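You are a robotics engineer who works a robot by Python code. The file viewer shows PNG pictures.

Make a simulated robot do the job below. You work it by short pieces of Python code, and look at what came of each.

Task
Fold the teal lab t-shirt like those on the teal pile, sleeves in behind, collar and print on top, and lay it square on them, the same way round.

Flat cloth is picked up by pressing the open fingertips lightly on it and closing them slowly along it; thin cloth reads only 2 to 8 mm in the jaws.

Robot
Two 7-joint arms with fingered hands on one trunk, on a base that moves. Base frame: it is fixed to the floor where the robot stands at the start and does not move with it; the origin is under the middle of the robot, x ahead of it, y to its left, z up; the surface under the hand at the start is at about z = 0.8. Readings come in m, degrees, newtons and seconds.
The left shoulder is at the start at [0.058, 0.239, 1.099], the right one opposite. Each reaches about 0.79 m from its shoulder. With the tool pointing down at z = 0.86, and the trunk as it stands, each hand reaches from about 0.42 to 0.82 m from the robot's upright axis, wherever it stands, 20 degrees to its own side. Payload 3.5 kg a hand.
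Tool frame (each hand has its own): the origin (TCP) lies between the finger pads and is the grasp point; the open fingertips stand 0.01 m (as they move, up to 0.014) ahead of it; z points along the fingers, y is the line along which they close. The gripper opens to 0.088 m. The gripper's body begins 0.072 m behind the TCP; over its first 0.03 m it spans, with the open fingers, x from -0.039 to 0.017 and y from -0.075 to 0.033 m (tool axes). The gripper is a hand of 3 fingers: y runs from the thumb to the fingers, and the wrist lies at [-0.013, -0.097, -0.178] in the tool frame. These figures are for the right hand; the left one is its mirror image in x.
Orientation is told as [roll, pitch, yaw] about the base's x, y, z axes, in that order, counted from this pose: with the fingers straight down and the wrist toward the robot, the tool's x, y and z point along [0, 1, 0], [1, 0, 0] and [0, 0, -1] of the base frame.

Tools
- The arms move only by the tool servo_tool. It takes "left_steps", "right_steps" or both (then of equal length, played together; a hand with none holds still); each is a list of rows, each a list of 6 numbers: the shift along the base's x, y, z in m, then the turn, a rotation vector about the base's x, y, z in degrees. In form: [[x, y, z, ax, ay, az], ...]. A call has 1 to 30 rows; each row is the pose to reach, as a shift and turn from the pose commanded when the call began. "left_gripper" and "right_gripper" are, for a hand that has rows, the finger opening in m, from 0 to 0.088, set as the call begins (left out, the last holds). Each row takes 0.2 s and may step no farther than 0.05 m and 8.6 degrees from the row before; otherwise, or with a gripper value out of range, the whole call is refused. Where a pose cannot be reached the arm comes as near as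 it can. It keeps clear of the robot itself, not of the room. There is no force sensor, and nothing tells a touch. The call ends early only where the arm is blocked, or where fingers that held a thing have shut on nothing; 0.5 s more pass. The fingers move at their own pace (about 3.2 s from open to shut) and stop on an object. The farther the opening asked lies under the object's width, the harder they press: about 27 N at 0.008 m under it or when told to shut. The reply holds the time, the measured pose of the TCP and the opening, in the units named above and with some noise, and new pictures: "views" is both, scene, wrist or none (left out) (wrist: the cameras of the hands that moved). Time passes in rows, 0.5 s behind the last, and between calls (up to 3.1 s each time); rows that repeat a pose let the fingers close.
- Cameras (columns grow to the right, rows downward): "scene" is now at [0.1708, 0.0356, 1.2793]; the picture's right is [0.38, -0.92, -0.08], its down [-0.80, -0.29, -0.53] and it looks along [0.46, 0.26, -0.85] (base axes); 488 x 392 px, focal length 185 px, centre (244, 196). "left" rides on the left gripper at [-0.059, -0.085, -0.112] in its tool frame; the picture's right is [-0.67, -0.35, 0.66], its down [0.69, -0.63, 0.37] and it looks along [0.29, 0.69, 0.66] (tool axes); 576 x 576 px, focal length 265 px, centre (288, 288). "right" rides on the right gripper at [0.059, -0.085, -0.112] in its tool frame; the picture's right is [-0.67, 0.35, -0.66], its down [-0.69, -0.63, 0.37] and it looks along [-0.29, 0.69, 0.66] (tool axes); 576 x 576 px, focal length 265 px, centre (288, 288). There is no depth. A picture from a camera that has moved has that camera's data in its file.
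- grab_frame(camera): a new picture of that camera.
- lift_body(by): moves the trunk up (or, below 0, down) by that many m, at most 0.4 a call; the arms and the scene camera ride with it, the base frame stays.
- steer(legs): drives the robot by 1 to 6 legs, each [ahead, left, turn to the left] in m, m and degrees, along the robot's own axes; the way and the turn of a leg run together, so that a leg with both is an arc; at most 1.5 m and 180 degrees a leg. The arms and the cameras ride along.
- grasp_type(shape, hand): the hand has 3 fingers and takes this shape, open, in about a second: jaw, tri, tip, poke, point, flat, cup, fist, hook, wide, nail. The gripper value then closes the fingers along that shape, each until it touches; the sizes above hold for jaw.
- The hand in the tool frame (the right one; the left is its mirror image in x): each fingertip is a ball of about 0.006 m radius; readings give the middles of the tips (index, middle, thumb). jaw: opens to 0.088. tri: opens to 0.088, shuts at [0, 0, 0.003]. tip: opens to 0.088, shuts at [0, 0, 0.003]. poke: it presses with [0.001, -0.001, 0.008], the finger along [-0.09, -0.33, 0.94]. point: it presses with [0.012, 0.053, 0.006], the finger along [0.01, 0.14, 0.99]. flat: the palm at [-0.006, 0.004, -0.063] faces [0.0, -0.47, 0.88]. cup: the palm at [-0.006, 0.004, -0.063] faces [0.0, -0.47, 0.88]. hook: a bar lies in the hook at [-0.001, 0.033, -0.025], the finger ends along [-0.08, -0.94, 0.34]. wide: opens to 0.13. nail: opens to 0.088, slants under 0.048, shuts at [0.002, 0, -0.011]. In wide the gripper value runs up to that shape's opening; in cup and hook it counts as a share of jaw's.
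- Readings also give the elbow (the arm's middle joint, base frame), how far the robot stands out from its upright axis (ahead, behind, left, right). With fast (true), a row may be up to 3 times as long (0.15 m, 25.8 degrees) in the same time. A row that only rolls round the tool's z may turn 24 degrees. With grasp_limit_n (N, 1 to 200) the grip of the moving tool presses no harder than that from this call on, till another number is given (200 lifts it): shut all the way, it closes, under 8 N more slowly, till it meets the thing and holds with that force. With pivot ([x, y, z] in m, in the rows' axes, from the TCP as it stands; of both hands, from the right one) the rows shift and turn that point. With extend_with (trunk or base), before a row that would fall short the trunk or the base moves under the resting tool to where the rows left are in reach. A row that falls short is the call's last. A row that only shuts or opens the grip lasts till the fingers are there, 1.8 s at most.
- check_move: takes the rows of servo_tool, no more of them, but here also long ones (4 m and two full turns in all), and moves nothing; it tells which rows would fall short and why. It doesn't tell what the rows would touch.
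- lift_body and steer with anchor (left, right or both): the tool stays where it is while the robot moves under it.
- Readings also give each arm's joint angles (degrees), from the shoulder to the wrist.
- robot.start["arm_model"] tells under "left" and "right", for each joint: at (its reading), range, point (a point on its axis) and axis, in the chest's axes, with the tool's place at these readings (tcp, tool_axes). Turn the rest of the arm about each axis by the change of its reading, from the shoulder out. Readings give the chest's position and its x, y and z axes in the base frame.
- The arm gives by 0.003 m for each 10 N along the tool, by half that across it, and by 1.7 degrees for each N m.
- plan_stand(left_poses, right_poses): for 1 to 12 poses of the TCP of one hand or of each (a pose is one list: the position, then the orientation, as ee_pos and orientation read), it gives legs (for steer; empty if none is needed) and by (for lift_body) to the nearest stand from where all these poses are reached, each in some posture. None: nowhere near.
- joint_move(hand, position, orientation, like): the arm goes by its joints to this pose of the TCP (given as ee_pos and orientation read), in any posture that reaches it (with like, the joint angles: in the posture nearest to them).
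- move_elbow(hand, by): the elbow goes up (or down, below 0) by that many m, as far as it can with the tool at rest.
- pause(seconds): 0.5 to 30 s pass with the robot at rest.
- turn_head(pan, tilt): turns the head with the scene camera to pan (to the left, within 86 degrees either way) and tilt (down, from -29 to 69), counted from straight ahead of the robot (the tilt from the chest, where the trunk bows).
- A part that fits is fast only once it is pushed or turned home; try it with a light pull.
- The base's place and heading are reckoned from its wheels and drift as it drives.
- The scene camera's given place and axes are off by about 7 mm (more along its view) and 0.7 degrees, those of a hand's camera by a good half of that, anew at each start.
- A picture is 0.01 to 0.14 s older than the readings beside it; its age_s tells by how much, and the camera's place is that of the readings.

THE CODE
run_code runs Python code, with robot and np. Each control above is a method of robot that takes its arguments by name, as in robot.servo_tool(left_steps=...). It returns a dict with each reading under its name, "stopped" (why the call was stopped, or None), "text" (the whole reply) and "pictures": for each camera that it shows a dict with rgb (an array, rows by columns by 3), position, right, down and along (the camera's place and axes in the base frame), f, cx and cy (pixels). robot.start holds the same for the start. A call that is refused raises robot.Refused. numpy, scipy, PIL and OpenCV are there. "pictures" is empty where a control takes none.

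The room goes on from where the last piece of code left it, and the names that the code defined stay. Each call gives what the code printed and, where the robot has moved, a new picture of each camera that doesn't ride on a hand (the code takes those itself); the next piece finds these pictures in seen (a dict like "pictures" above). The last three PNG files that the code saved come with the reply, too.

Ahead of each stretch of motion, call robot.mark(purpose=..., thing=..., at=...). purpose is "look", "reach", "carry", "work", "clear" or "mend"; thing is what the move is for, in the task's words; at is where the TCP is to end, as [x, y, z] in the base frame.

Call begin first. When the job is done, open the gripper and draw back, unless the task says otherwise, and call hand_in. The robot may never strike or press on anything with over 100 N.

Request:
begin()

```text
The code runs in /workdir/runs/start0.
clock: 0.0
left_ee_pos: [0.3173, 0.4625, 1.0412]
left_orientation: [-0.1, 0.0, 0.0]
left_finger_gap: 0.0876
left_shape: jaw
left_fingertips: [[-0.005, 0.0493, 0.0018], [0.0086, 0.0502, 0.0034], [0.0005, -0.0499, 0.0013]]
left_joint angles: [-41.8, 74.4, 79.9, 128.1, 123.5, -95.0, 45.5]
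left_elbow: [-0.034, 0.527, 1.094]
right_ee_pos: [0.43, 0.0729, 1.031]
right_orientation: [0.0, 0.1, 0.0]
right_finger_gap: 0.0876
right_shape: jaw
right_fingertips: [[0.0054, 0.049, 0.0023], [-0.0095, 0.05, 0.003], [0.0002, -0.0493, 0.0008]]
right_joint angles: [132.9, 32.6, -88.0, 109.4, -126.6, 97.2, -102.6]
right_elbow: [0.346, -0.22, 1.282]
trunk travel left (down, up): [-0.178, 0.276]
robot x, y, heading: [0.0034, -0.0003, 0.2]
stands out: [0.49, 0.23, 0.59, 0.3]
chest position: [0.033, 0.0021, 1.0984]
chest axes: [[0.9793, -0.0004, -0.2026], [0.0, 1.0, -0.0019], [0.2026, 0.0019, 0.9793]]
head pan, tilt: [23.0, 47.2]
at 0 s; pictures: scene
```

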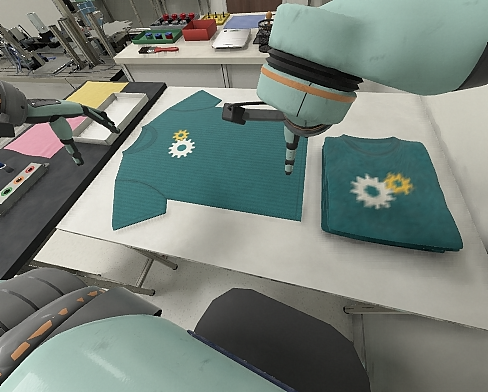

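```python
from PIL import Image
import json
print(robot.start.keys())
def save(p,name,s=1):
    im=Image.fromarray(np.asarray(p['rgb']).astype(np.uint8))
    if s!=1: im=im.resize((int(im.width*s),int(im.height*s)),Image.LANCZOS)
    im.save(name)
P={}
for c in ['scene','left','right']:
    r=robot.grab_frame(camera=c)
    P[c]=r['pictures'][c]
    print(c,{k:v for k,v in P[c].items() if k!='rgb'})
save(P['scene'],'scene.png',3);save(P['left'],'left.png',2);save(P['right'],'right.png',2)
print(robot.start['arm_model'])
print(robot.start['text'])
```

```text
dict_keys(['stopped', 'text', 'clock', 'left_ee_pos', 'left_orientation', 'left_finger_gap', 'left_shape', 'left_fingertips', 'left_joint angles', 'left_elbow', 'right_ee_pos', 'right_orientation', 'right_finger_gap', 'right_shape', 'right_fingertips', 'right_joint angles', 'right_elbow', 'trunk travel left (down, up)', 'robot x, y, heading', 'stands out', 'chest position', 'chest axes', 'head pan, tilt', 'pictures', 'arm_model'])
scene {'position': array([0.1708, 0.0356, 1.2793]), 'right': array([ 0.3828, -0.9206, -0.0774]), 'down': array([-0.7991, -0.2879, -0.5278]), 'along': array([ 0.4636,  0.264 , -0.8458]), 'f': 185.3, 'cx': 244.0, 'cy': 196.0, 'age_s': 0.023}
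left {'position': array([0.2328, 0.4041, 1.1523]), 'right': array([-0.3494, -0.6712, -0.6538]), 'down': array([-0.6276,  0.6857, -0.3685]), 'along': array([ 0.6957,  0.2816, -0.6608]), 'f': 264.7, 'cx': 288.0, 'cy': 288.0, 'age_s': 0.023}
right {'position': array([0.3451, 0.1327, 1.1427]), 'right': array([ 0.3479, -0.67  ,  0.6559]), 'down': array([-0.6317, -0.6845, -0.364 ]), 'along': array([ 0.6928, -0.2878, -0.6613]), 'f': 264.7, 'cx': 288.0, 'cy': 288.0, 'age_s': 0.028}
{'left': {'at': [-41.76, 74.35, 79.85, 128.13, 123.54, -95.02, 45.47], 'range': [[-66.0, 170.0], [-23.0, 147.0], [-147.0, 147.0], [2.0, 144.0], [-164.0, 164.0], [-164.0, 164.0], [-172.0, 172.0]], 'point': [[0.0372, 0.1709, 0.0011], [0.0239, 0.2368, 0.006], [-0.0088, 0.3201, -0.0063], [-0.0652, 0.525, -0.0169], [0.0081, 0.5263, 0.045], [0.1555, 0.4709, 0.1589], [0.1969, 0.471, 0.1227]], 'axis': [[0.0011, -0.9548, -0.2973], [0.7473, 0.1983, -0.6342], [0.3612, -0.9224, 0.1372], [0.6374, 0.1368, -0.7583], [-0.7584, 0.2852, -0.586], [-0.7825, -0.6075, -0.1364], [-0.7527, -0.0016, 0.6583]], 'slides': [False, False, False, False, False, False, False], 'tcp': [0.2868, 0.4585, 0.0047], 'tool_axes': [[-0.0005, 1.0, 0.0018], [0.9788, 0.0002, 0.205], [0.205, 0.0019, -0.9788]]}, 'right': {'at': [132.91, 32.57, -88.01, 109.43, -126.62, 97.22, -102.61], 'range': [[-66.0, 170.0], [-23.0, 147.0], [-147.0, 147.0], [2.0, 144.0], [-164.0, 164.0], [-164.0, 164.0], [-172.0, 172.0]], 'point': [[0.0373, -0.1751, 0.0005], [0.0518, -0.2326, 0.0324], [0.1155, -0.2381, 0.0963], [0.2689, -0.2225, 0.2428], [0.283, -0.1282, 0.2323], [0.2687, 0.0557, 0.1709], [0.31, 0.0559, 0.1345]], 'axis': [[-0.0003, -0.9559, 0.2937], [0.6826, -0.2149, -0.6985], [0.7046, -0.0604, 0.7071], [-0.6889, 0.1809, 0.7019], [-0.0738, 0.9458, -0.3162], [-0.1823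, 0.1922, -0.9643], [0.7511, 0.0027, -0.6602]], 'slides': [False, False, False, False, False, False, False], 'tcp': [0.3995, 0.069, 0.0164], 'tool_axes': [[-0.0006, 1.0, 0.0034], [0.9793, -0.0001, 0.2026], [0.2026, 0.0035, -0.9793]]}}
clock: 0.0
left_ee_pos: [0.3173, 0.4625, 1.0412]
left_orientation: [-0.1, 0.0, 0.0]
left_finger_gap: 0.0876
left_shape: jaw
left_fingertips: [[-0.005, 0.0493, 0.0018], [0.0086, 0.0502, 0.0034], [0.0005, -0.0499, 0.0013]]
left_joint angles: [-41.8, 74.4, 79.9, 128.1, 123.5, -95.0, 45.5]
left_elbow: [-0.034, 0.527, 1.094]
right_ee_pos: [0.43, 0.0729, 1.031]
right_orientation: [0.0, 0.1, 0.0]
right_finger_gap: 0.0876
right_shape: jaw
right_fingertips: [[0.0054, 0.049, 0.0023], [-0.0095, 0.05, 0.003], [0.0002, -0.0493, 0.0008]]
right_joint angles: [132.9, 32.6, -88.0, 109.4, -126.6, 97.2, -102.6]
right_elbow: [0.346, -0.22, 1.282]
trunk travel left (down, up): [-0.178, 0.276]
robot x, y, heading: [0.0034, -0.0003, 0.2]
stands out: [0.49, 0.23, 0.59, 0.3]
chest position: [0.033, 0.0021, 1.0984]
chest axes: [[0.9793, -0.0004, -0.2026], [0.0, 1.0, -0.0019], [0.2026, 0.0019, 0.9793]]
head pan, tilt: [23.0, 47.2]
at 0 s; pictures: scene.png, left.png, right.png
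```

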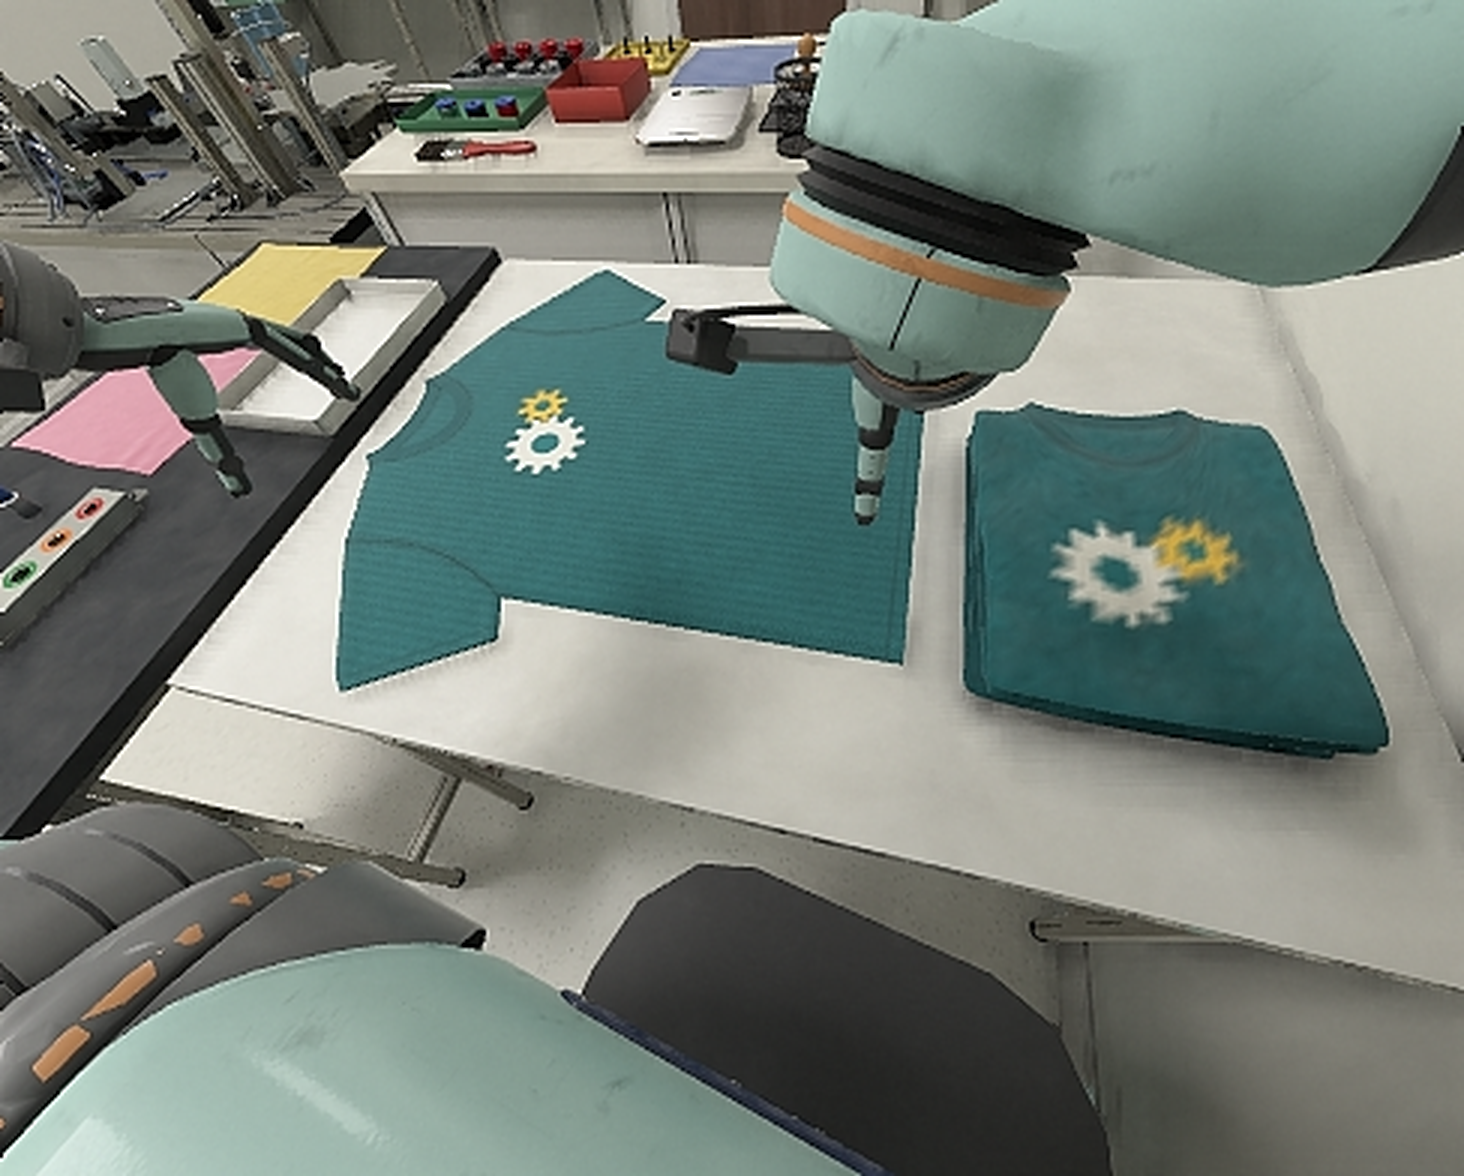

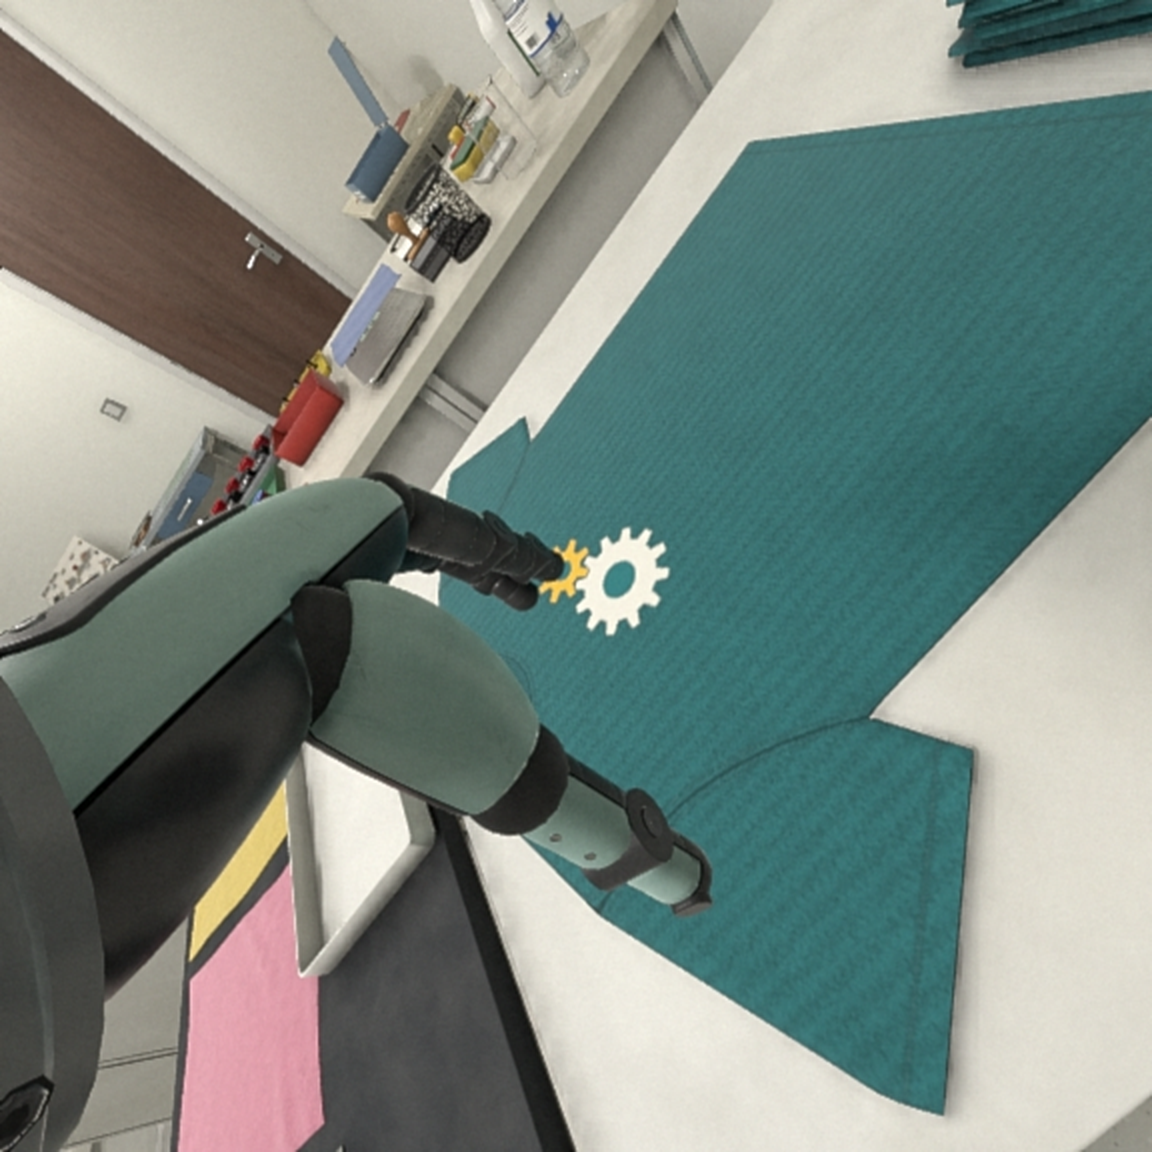

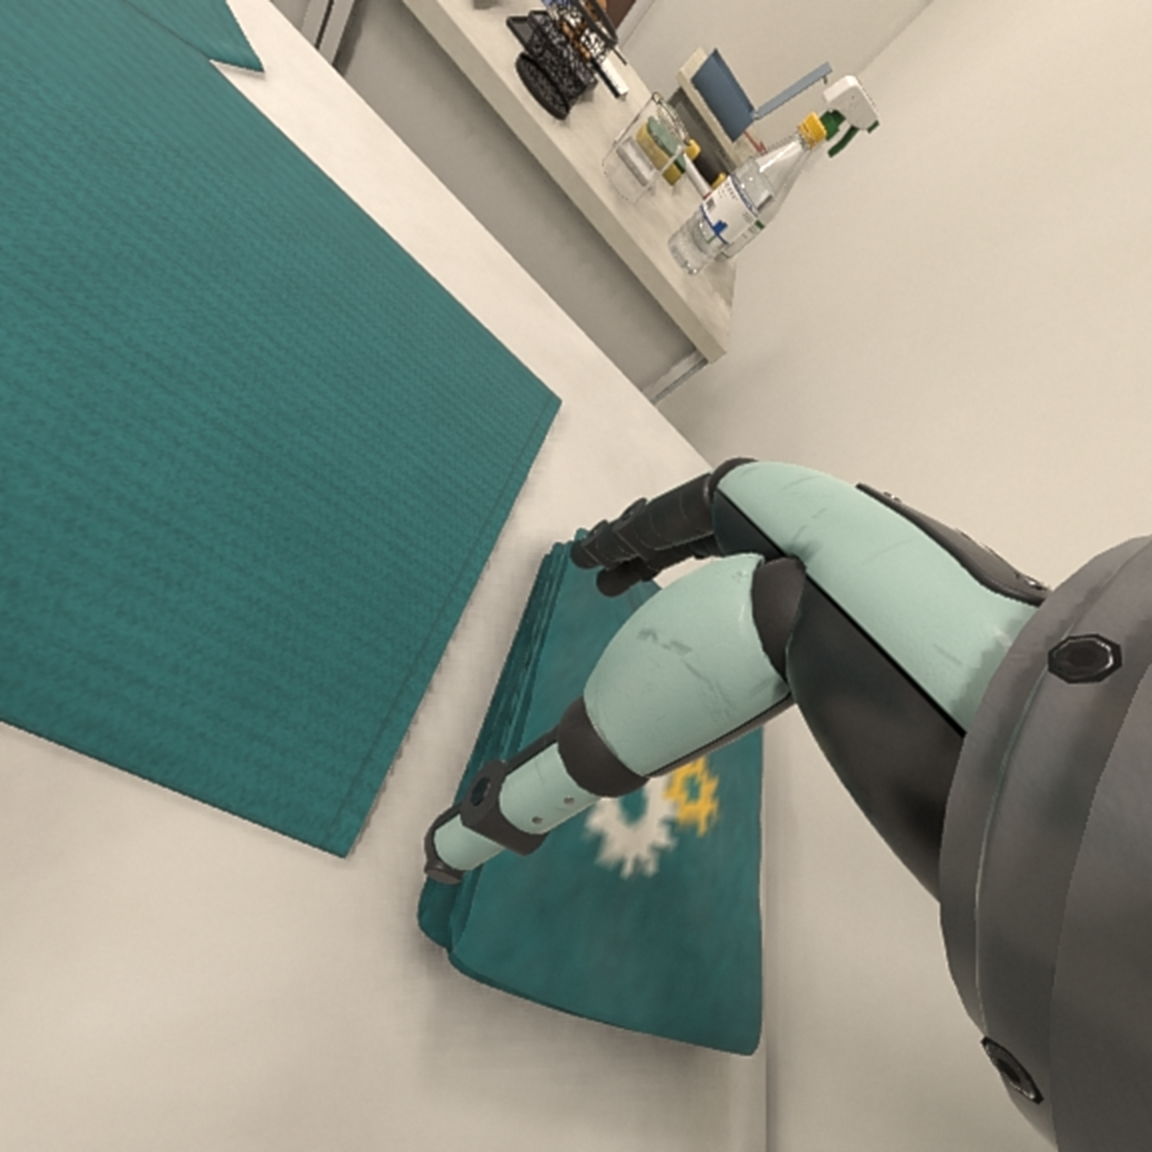

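```python
import cv2
def ray(p,u,v):
    d=np.array(p['along'])+np.array(p['right'])*(u-p['cx'])/p['f']+np.array(p['down'])*(v-p['cy'])/p['f']
    return np.array(p['position']),d/np.linalg.norm(d)
def onz(p,u,v,z):
    o,d=ray(p,u,v); return o+d*(z-o[2])/d[2]
def tri(obs):
    A=np.zeros((3,3));b=np.zeros(3)
    R=[ray(*o) for o in obs]
    for o,d in R:
        M=np.eye(3)-np.outer(d,d);A+=M;b+=M@o
    x=np.linalg.solve(A,b)
    return x,[np.linalg.norm(np.cross(x-o,d)) for o,d in R]
def proj(p,X):
    X=np.asarray(X,float)-np.array(p['position'])
    z=X@np.array(p['along'])
    return np.stack([p['cx']+p['f']*(X@np.array(p['right']))/z,p['cy']+p['f']*(X@np.array(p['down']))/z],-1),z
def top(p,z=0.8,xr=(0.15,1.05),yr=(-0.45,0.75),s=1000,grid=True):
    xs=np.arange(xr[1],xr[0],-1/s);ys=np.arange(yr[1],yr[0],-1/s)
    Y,X=np.meshgrid(ys,xs)
    uv,d=proj(p,np.stack([X,Y,np.full_like(X,z)],-1))
    uv[d<0.02]=-100
    im=cv2.remap(np.asarray(p['rgb']).astype(np.uint8),uv[...,0].astype(np.float32)-0.5,uv[...,1].astype(np.float32)-0.5,cv2.INTER_CUBIC)
    im=np.ascontiguousarray(im)
    if grid:
        ov=im.copy()
        for x in np.arange(np.ceil(xr[0]*20)/20,xr[1],0.05):
            r=int(round((xr[1]-x)*s));cv2.line(ov,(0,r),(im.shape[1],r),(255,255,0),1);cv2.putText(im,'%.2f'%x,(2,r-2),0,0.45,(255,0,0),1);cv2.putText(ov,'%.2f'%x,(2,r-2),0,0.45,(255,0,0),1)
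        for y in np.arange(np.ceil(yr[0]*20)/20,yr[1],0.05):
            c=int(round((yr[1]-y)*s));cv2.line(ov,(c,0),(c,im.shape[0]),(255,255,0),1);cv2.putText(im,'%.2f'%y,(c+2,12),0,0.4,(255,0,0),1);cv2.putText(ov,'%.2f'%y,(c+2,12),0,0.4,(255,0,0),1)
        im=cv2.addWeighted(im,0.7,ov,0.3,0)
    return im
S,L,R=P['scene'],P['left'],P['right']
print('hem near',tri([(S,903/3,663/3),(R,346/2,856/2)]))
print('hem far',tri([(L,749/2,142/2),(R,561/2,402/2)]))
print('near sleeve low',tri([(S,498/3,638/3),(L,974/2,749/2)]))
print('near sleeve top',tri([(S,340/3,691/3),(L,944/2,1115/2)]))
print('near pit',tri([(S,501/3,597/3),(L,872/2,717/2)]))
print('far sleeve low',tri([(S,666/3,300/3),(L,526/2,417/2),(R,264/2,71/2)]))
print('gear',tri([(S,545/3,443/3),(L,620/2,578/2)]))
print('pile gear',tri([(S,1115/3,572/3),(R,632/2,803/2)]))
print('pile ygear',tri([(S,1194/3,551/3),(R,693/2,790/2)]))
print('pile corner',tri([(S,1388/3,745/3),(R,756/2,1052/2)]))
for c in P: Image.fromarray(top(P[c])).save('top_%s.png'%c)
```

```text
hem near (array([0.41682354, 0.01093246, 0.7782132 ]), [np.float64(0.008213951627674293), np.float64(0.008213951627674276)])
hem far (array([0.88008382, 0.1072389 , 0.81031557]), [np.float64(0.003614156900713963), np.float64(0.0036141569007137066)])
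near sleeve low (array([0.30371214, 0.40408079, 0.77233699]), [np.float64(0.0028409444913393114), np.float64(0.0028409444913393375)])
near sleeve top (array([0.19097749, 0.53472947, 0.76642131]), [np.float64(0.00659068901142197), np.float64(0.006590689011422004)])
near pit (array([0.34934634, 0.43433835, 0.76810583]), [np.float64(0.0026069244350319103), np.float64(0.0026069244350318734)])
far sleeve low (array([0.89185623, 0.50152955, 0.79473797]), [np.float64(0.01293162415432673), np.float64(0.006525846398589439), np.float64(0.010077608746912374)])
gear (array([0.58298173, 0.52491073, 0.76844531]), [np.float64(0.004216957394041924), np.float64(0.004216957394041899)])
pile gear (array([ 0.54189261, -0.14331267,  0.83290984]), [np.float64(0.006363264484650371), np.float64(0.0063632644846505345)])
pile ygear (array([ 0.59462696, -0.20976853,  0.8283483 ]), [np.float64(0.004820449383571092), np.float64(0.004820449383570876)])
pile corner (array([ 0.44761995, -0.32995146,  0.83428809]), [np.float64(0.005256697705236408), np.float64(0.005256697705236327)])
at 0 s; pictures: top_scene.png, top_left.png, top_right.png
```

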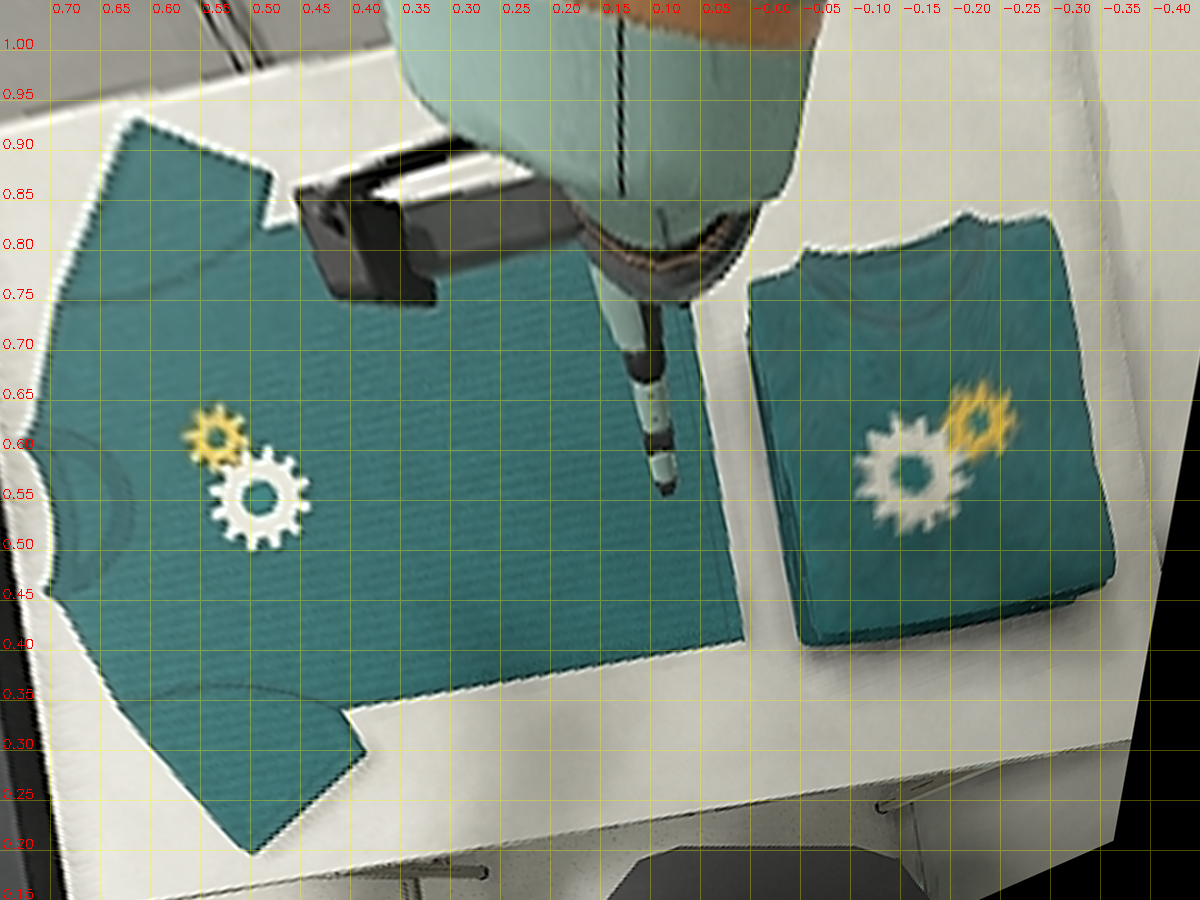

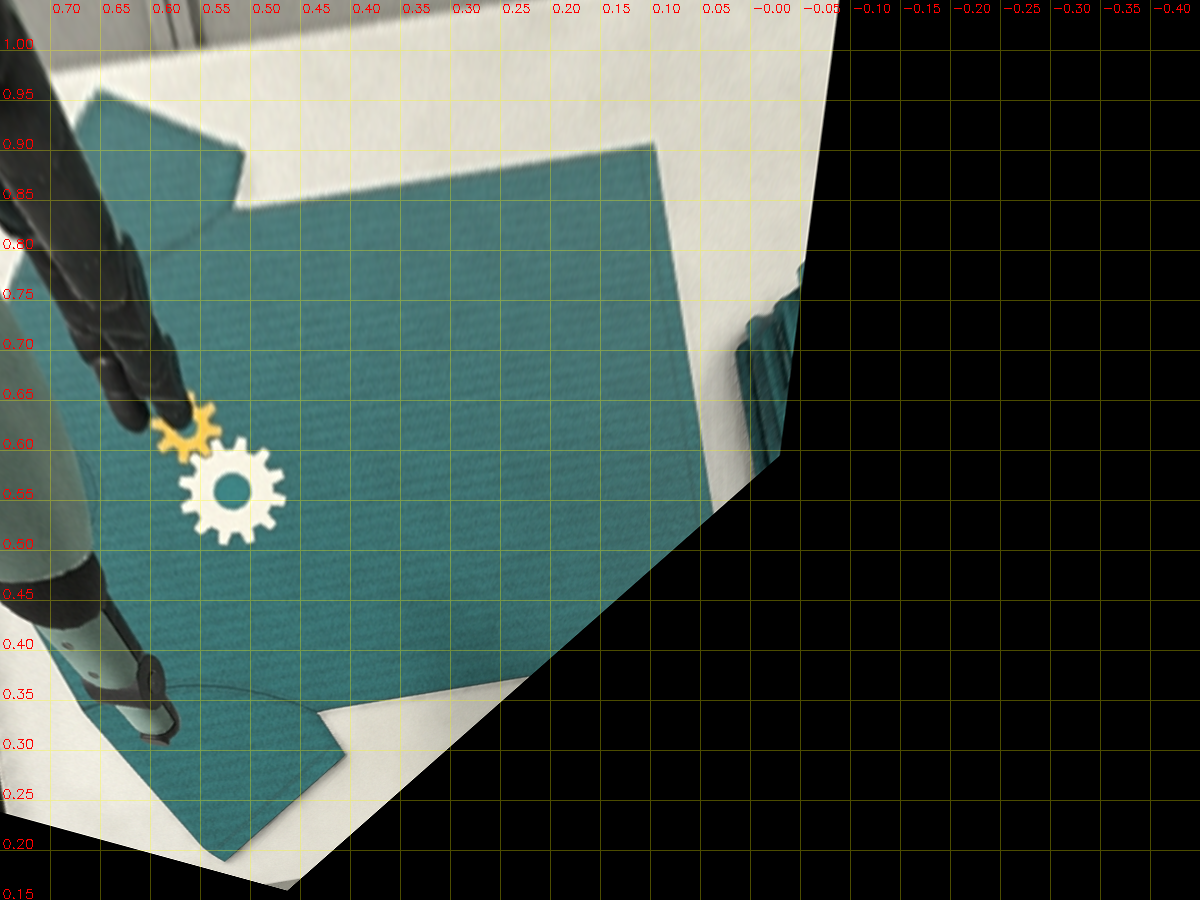

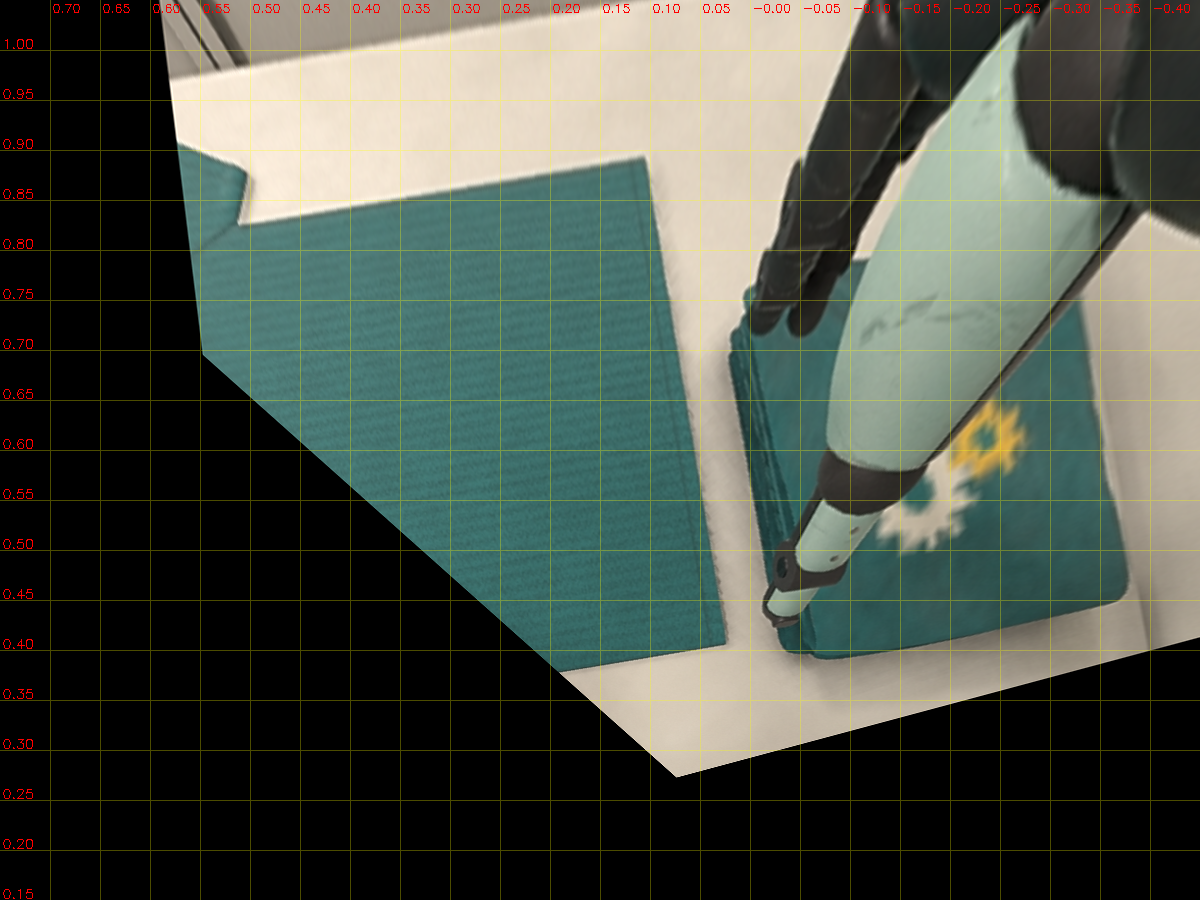

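```python
from scipy.spatial.transform import Rotation as Rot
R0=np.array([[0,1,0],[1,0,0],[0,0,-1]],float).T
def Rtool(o): return Rot.from_euler('xyz',o,degrees=True).as_matrix()@R0
def avg(cam,n=6):
    ps=[robot.grab_frame(camera=cam)['pictures'][cam] for i in range(n)]
    p=dict(ps[-1]);p['rgb']=np.mean([np.asarray(q['rgb'],float) for q in ps],0)
    return p
r=robot.grab_frame(camera='scene'); print(r['text'])
S=avg('scene');L=avg('left');R=avg('right')
st=robot.start
def tips(st,h):
    return np.array(st[h+'_ee_pos'])+np.array(st[h+'_fingertips'])@Rtool(st[h+'_orientation']).T
def crop(p,u0,v0,u1,v1,s,pts=(),gain=1):
    im=Image.fromarray(np.clip(np.asarray(p['rgb'],float)*gain,0,255).astype(np.uint8)).crop((u0,v0,u1,v1)).resize(((u1-u0)*s,(v1-v0)*s),Image.BICUBIC)
    a=np.array(im)
    for X in pts:
        uv,d=proj(p,X);cv2.circle(a,(int((uv[0]-u0)*s),int((uv[1]-v0)*s)),int(0.006/d*p['f']*s),(255,0,0),1)
    return a
a=crop(S,300,120,480,270,7,gain=1.5);Image.fromarray(a).save('pile.png')
b=np.hstack([crop(L,230,250,390,480,4,tips(st,'left'),1.5),crop(R,190,240,350,470,4,tips(st,'right'),1.5)]);Image.fromarray(b).save('tips.png')
c=np.hstack([crop(S,50,100,130,180,8,tips(st,'left'),1.5),crop(S,250,110,330,190,8,tips(st,'right'),1.5)]);Image.fromarray(c).save('tips2.png')
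```

```text
taken
at 0 s; pictures: pile.png, tips.png, tips2.png
```

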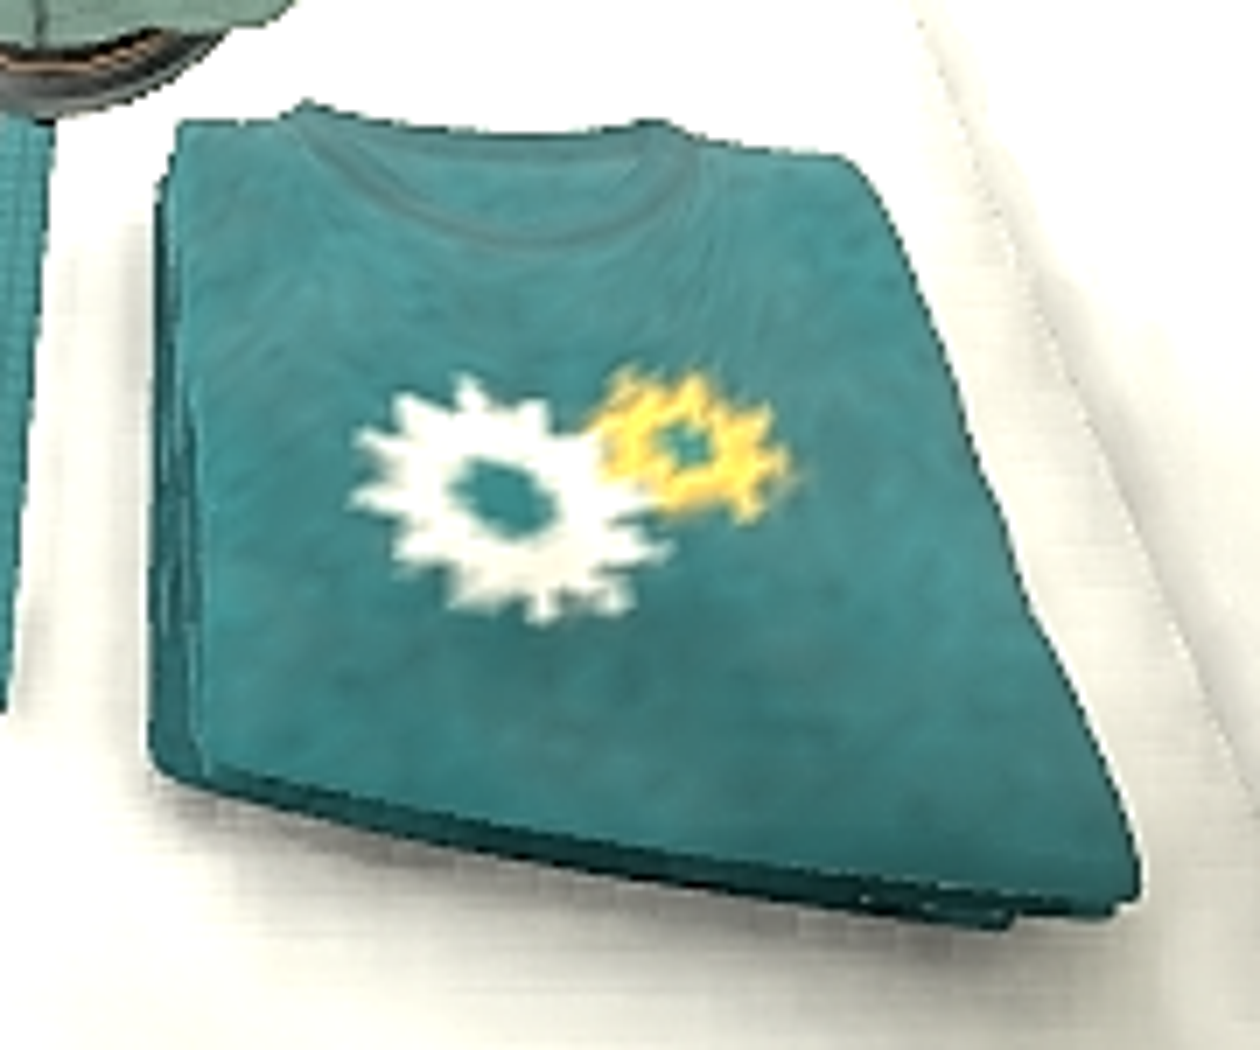

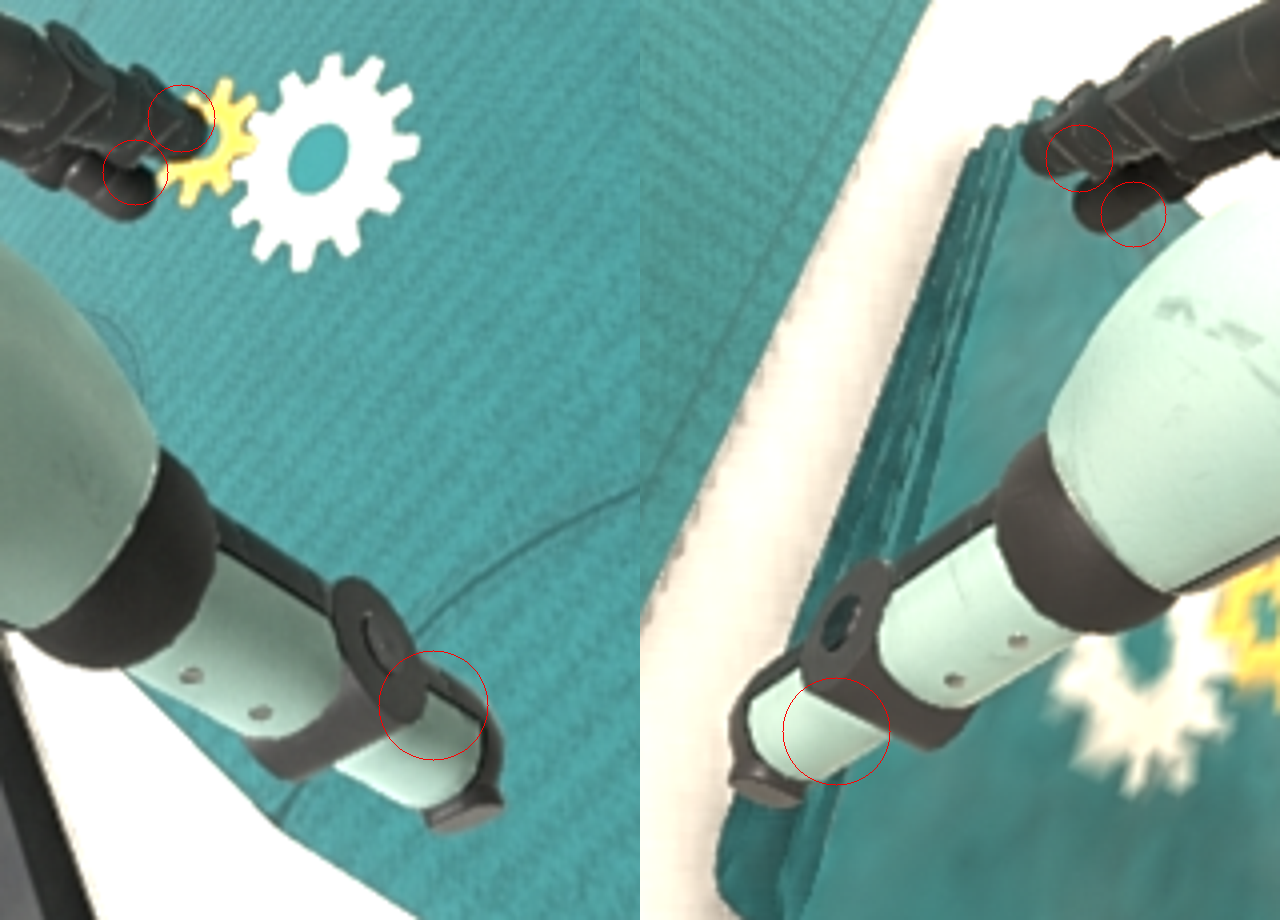

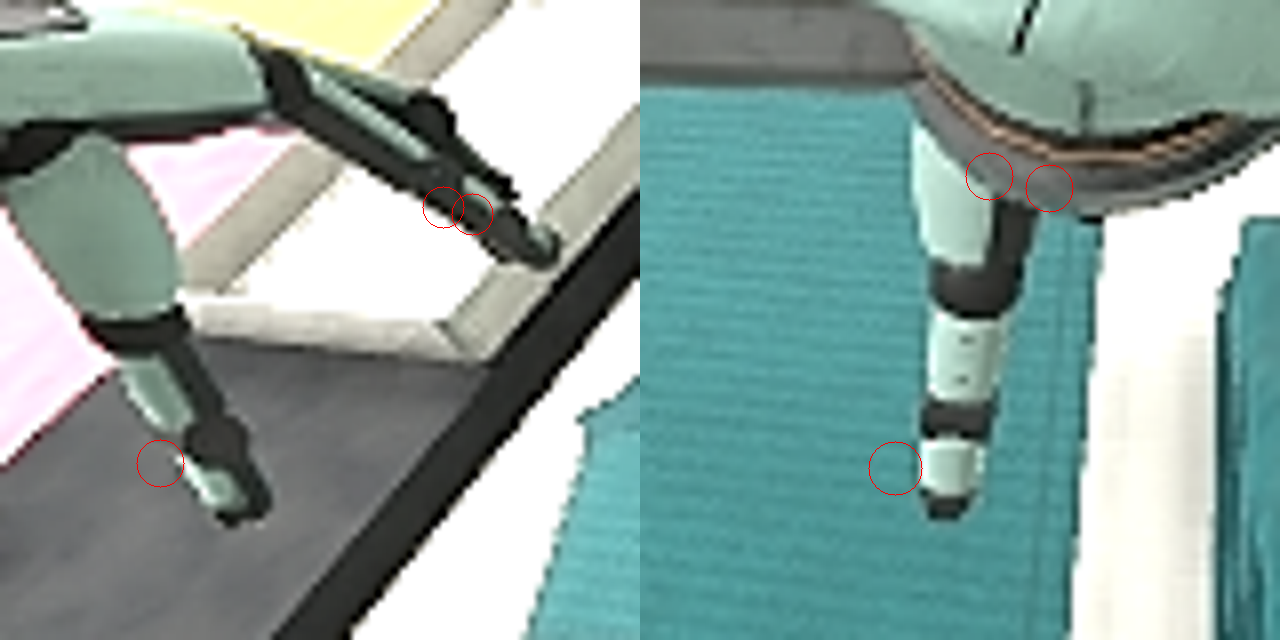

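```python
from scipy.optimize import least_squares
def corr(p,e):
    B=np.array([p['right'],p['down'],p['along']]).T
    U,_,Vt=np.linalg.svd(B);B=U@Vt
    q=dict(p);q['position']=np.array(p['position'])+B@e[:3]
    B2=B@Rot.from_rotvec(e[3:6]).as_matrix()
    q['right'],q['down'],q['along']=B2.T
    return q
cams={'S':S,'L':L,'R':R}
tl,tr=tips(st,'left'),tips(st,'right')
fixed=[('L',tl[0],(275.75,283),1.5),('L',tl[1],(262,298),1.5),('L',tl[2],(341.75,439.25),3),
('R',tr[0],(293,276.5),1.5),('R',tr[1],(305.75,290.75),1.5),('R',tr[2],(226.75,424.25),3),
('S',tl[2],(80,162.1),1.2),('S',tl[0],(116.9,130.9),1.5),('S',tr[2],(288.5,171),1.2)]
pl={'hemN':[('S',903/3,663/3),('R',346/2,856/2)],
'hemF':[('L',749/2,142/2),('R',561/2,402/2)],
'slNlow':[('S',498/3,638/3),('L',974/2,749/2)],
'slNtop':[('S',340/3,691/3),('L',944/2,1115/2)],
'pitN':[('S',501/3,597/3),('L',872/2,717/2)],
'slFlow':[('S',666/3,300/3),('L',526/2,417/2),('R',264/2,71/2)],
'pitF':[('S',646/3,320/3),('L',530/2,441/2),('R',210/2,61/2)],
'slFtop':[('S',608/3,269/3),('L',449/2,472/2)],
'gear':[('S',545/3,443/3),('L',230+318/4,250+158/4)],
'shN':[('S',346/3,540/3),('L',230+275/4,250+824/4)],
}
fr={'pg':[('S',300+502/7,120+497/7),('R',632/2,803/2)],'pyg':[('S',300+686/7,120+447/7),('R',693/2,790/2)]}
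names=list(pl);fn=list(fr)
def unpack(x):
    E={c:x[6*i:6*i+6] for i,c in enumerate('SLR')};z=x[18]
    pts={n:np.r_[x[19+2*i:21+2*i],z] for i,n in enumerate(names)}
    o=19+2*len(names)
    pts.update({n:x[o+3*i:o+3*i+3] for i,n in enumerate(fn)})
    return E,z,pts
def res(x):
    E,z,pts=unpack(x);C={c:corr(cams[c],E[c]) for c in cams};r=[]
    for c,X,uv,s in fixed: r+=list((proj(C[c],X)[0]-uv)/s)
    for n,ob in {**pl,**fr}.items():
        for c,u,v in ob: r+=list((proj(C[c],pts[n])[0]-(u,v))/(0.6 if n in pl else 1.5))
    for c in 'SLR':
        k=1 if c=='S' else 0.6
        r+=list(E[c][:3]/(np.array([.005,.005,.008])*k))+list(E[c][3:]/(np.radians(.6)*k))
    return np.array(r)
x0=np.r_[np.zeros(18),0.8,np.concatenate([onz(cams[pl[n][0][0]],*pl[n][0][1:],0.8)[:2] for n in names]),[.54,-.14,.84,.6,-.2,.84]]
sol=least_squares(res,x0,x_scale=0.01)
E,zt,pts=unpack(sol.x);cov=np.linalg.inv(sol.jac.T@sol.jac)
np.set_printoptions(precision=4,suppress=True,linewidth=160)
print('cost',sol.cost*2,len(sol.fun)-len(x0),'z',zt,np.sqrt(cov[18,18]))
for c in E: print(c,E[c][:3],np.degrees(E[c][3:]))
for n in pts: print(n,pts[n])
print(np.round(sol.fun,1))
for a,b in [('hemN','pitN'),('hemF','pitF'),('hemN','hemF'),('pitN','pitF'),('slNtop','slFtop')]:
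    d=pts[b]-pts[a];print(a,b,np.linalg.norm(d),np.degrees(np.arctan2(d[1],d[0])))
```

```text
cost 24.441148286773103 43 z 0.8015768115172309 0.0032176295663077278
S [-0.0063 -0.0016 -0.0024] [ 0.3891 -0.8661  0.4202]
L [-0.0008 -0.0029  0.0054] [-0.112   0.3161  0.093 ]
R [0.0046 0.0021 0.0017] [0.221  0.1478 0.2614]
hemN [0.4107 0.0207 0.8016]
hemF [0.8975 0.1007 0.8016]
slNlow [0.299  0.4038 0.8016]
slNtop [0.1933 0.5238 0.8016]
pitN [0.34   0.4309 0.8016]
slFlow [0.8872 0.5027 0.8016]
pitF [0.8356 0.5118 0.8016]
slFtop [0.9551 0.6471 0.8016]
gear [0.5582 0.515  0.8016]
shN [0.344  0.6635 0.8016]
pg [ 0.5253 -0.1237  0.8557]
pyg [ 0.5738 -0.1848  0.8529]
[-0.8  0.2  0.6 -0.7 -0.1 -0.  -0.4  0.6  0.4  0.6  0.3 -0.8 -0.4 -0.  -0.1  0.1 -0.4 -0.4 -0.1 -0.1  0.   0.1  0.1  0.2  0.1  0.   0.4 -0.  -0.   0.1  0.1
 -0.1  0.   0.  -0.2  0.5 -0.1 -0.2  0.1  0.9 -1.3  0.4  0.   0.7 -0.  -0.1  1.2 -0.8  0.  -1.   0.  -0.8  0.5  0.3  0.5  0.  -0.1  0.2 -0.3 -0.3  0.1 -0.1
 -0.2  0.4  0.2 -0.1 -0.   0.1  0.1 -0.  -1.3 -0.3 -0.3  0.6 -1.4  0.7 -0.3 -1.   1.1 -0.3  0.9  0.3  1.5  0.7  0.4  0.6  0.4  0.7]
hemN pitN 0.4162329526465376 99.77878601361533
hemF pitF 0.4157402583032364 98.56404910840705
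hemN hemF 0.49337451877104965 9.333193859088
pitN pitF 0.5021925920632533 9.274144095079686
slNtop slFtop 0.7716667621333029 9.201299115187446
at 0 s; pictures: none, as the robot has not moved
```

```python
TH=np.radians(9.25);Rz=Rot.from_rotvec([0,0,TH]).as_matrix()
def T2B(p): return np.asarray(p,float)@Rz.T
def B2T(p): return np.asarray(p,float)@Rz
EC={'scene':E['S'].copy(),'left':E['L'].copy(),'right':E['R'].copy()}
def cal(p,c):
    q=corr(p,EC[c])
    for k in ['position','right','down','along']: q[k]=B2T(q[k])
    return q
for n in pts: print(n,B2T(pts[n]))
St,Lt,Rt=cal(S,'scene'),cal(L,'left'),cal(R,'right')
Image.fromarray(top(St,0.8016,(0.15,1.1),(-0.55,0.75))).save('t1.png')
Image.fromarray(np.hstack([top(St,0.855,(0.3,0.85),(-0.5,0.0),1500),top(Rt,0.855,(0.3,0.85),(-0.5,0.0),1500)])).save('t2.png')
Image.fromarray(top(Lt,0.8016,(0.15,1.1),(-0.55,0.75))).save('t3.png')
```

```text
hemN [ 0.4087 -0.0456  0.8016]
hemF [ 0.9021 -0.0448  0.8016]
slNlow [0.3601 0.3505 0.8016]
slNtop [0.275  0.4859 0.8016]
pitN [0.4049 0.3707 0.8016]
slFlow [0.9564 0.3536 0.8016]
pitF [0.907  0.3709 0.8016]
slFtop [1.0467 0.4852 0.8016]
gear [0.6337 0.4186 0.8016]
shN [0.4462 0.5996 0.8016]
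pg [ 0.4986 -0.2066  0.8557]
pyg [ 0.5366 -0.2747  0.8529]
at 0 s; pictures: t1.png, t2.png, t3.png
```

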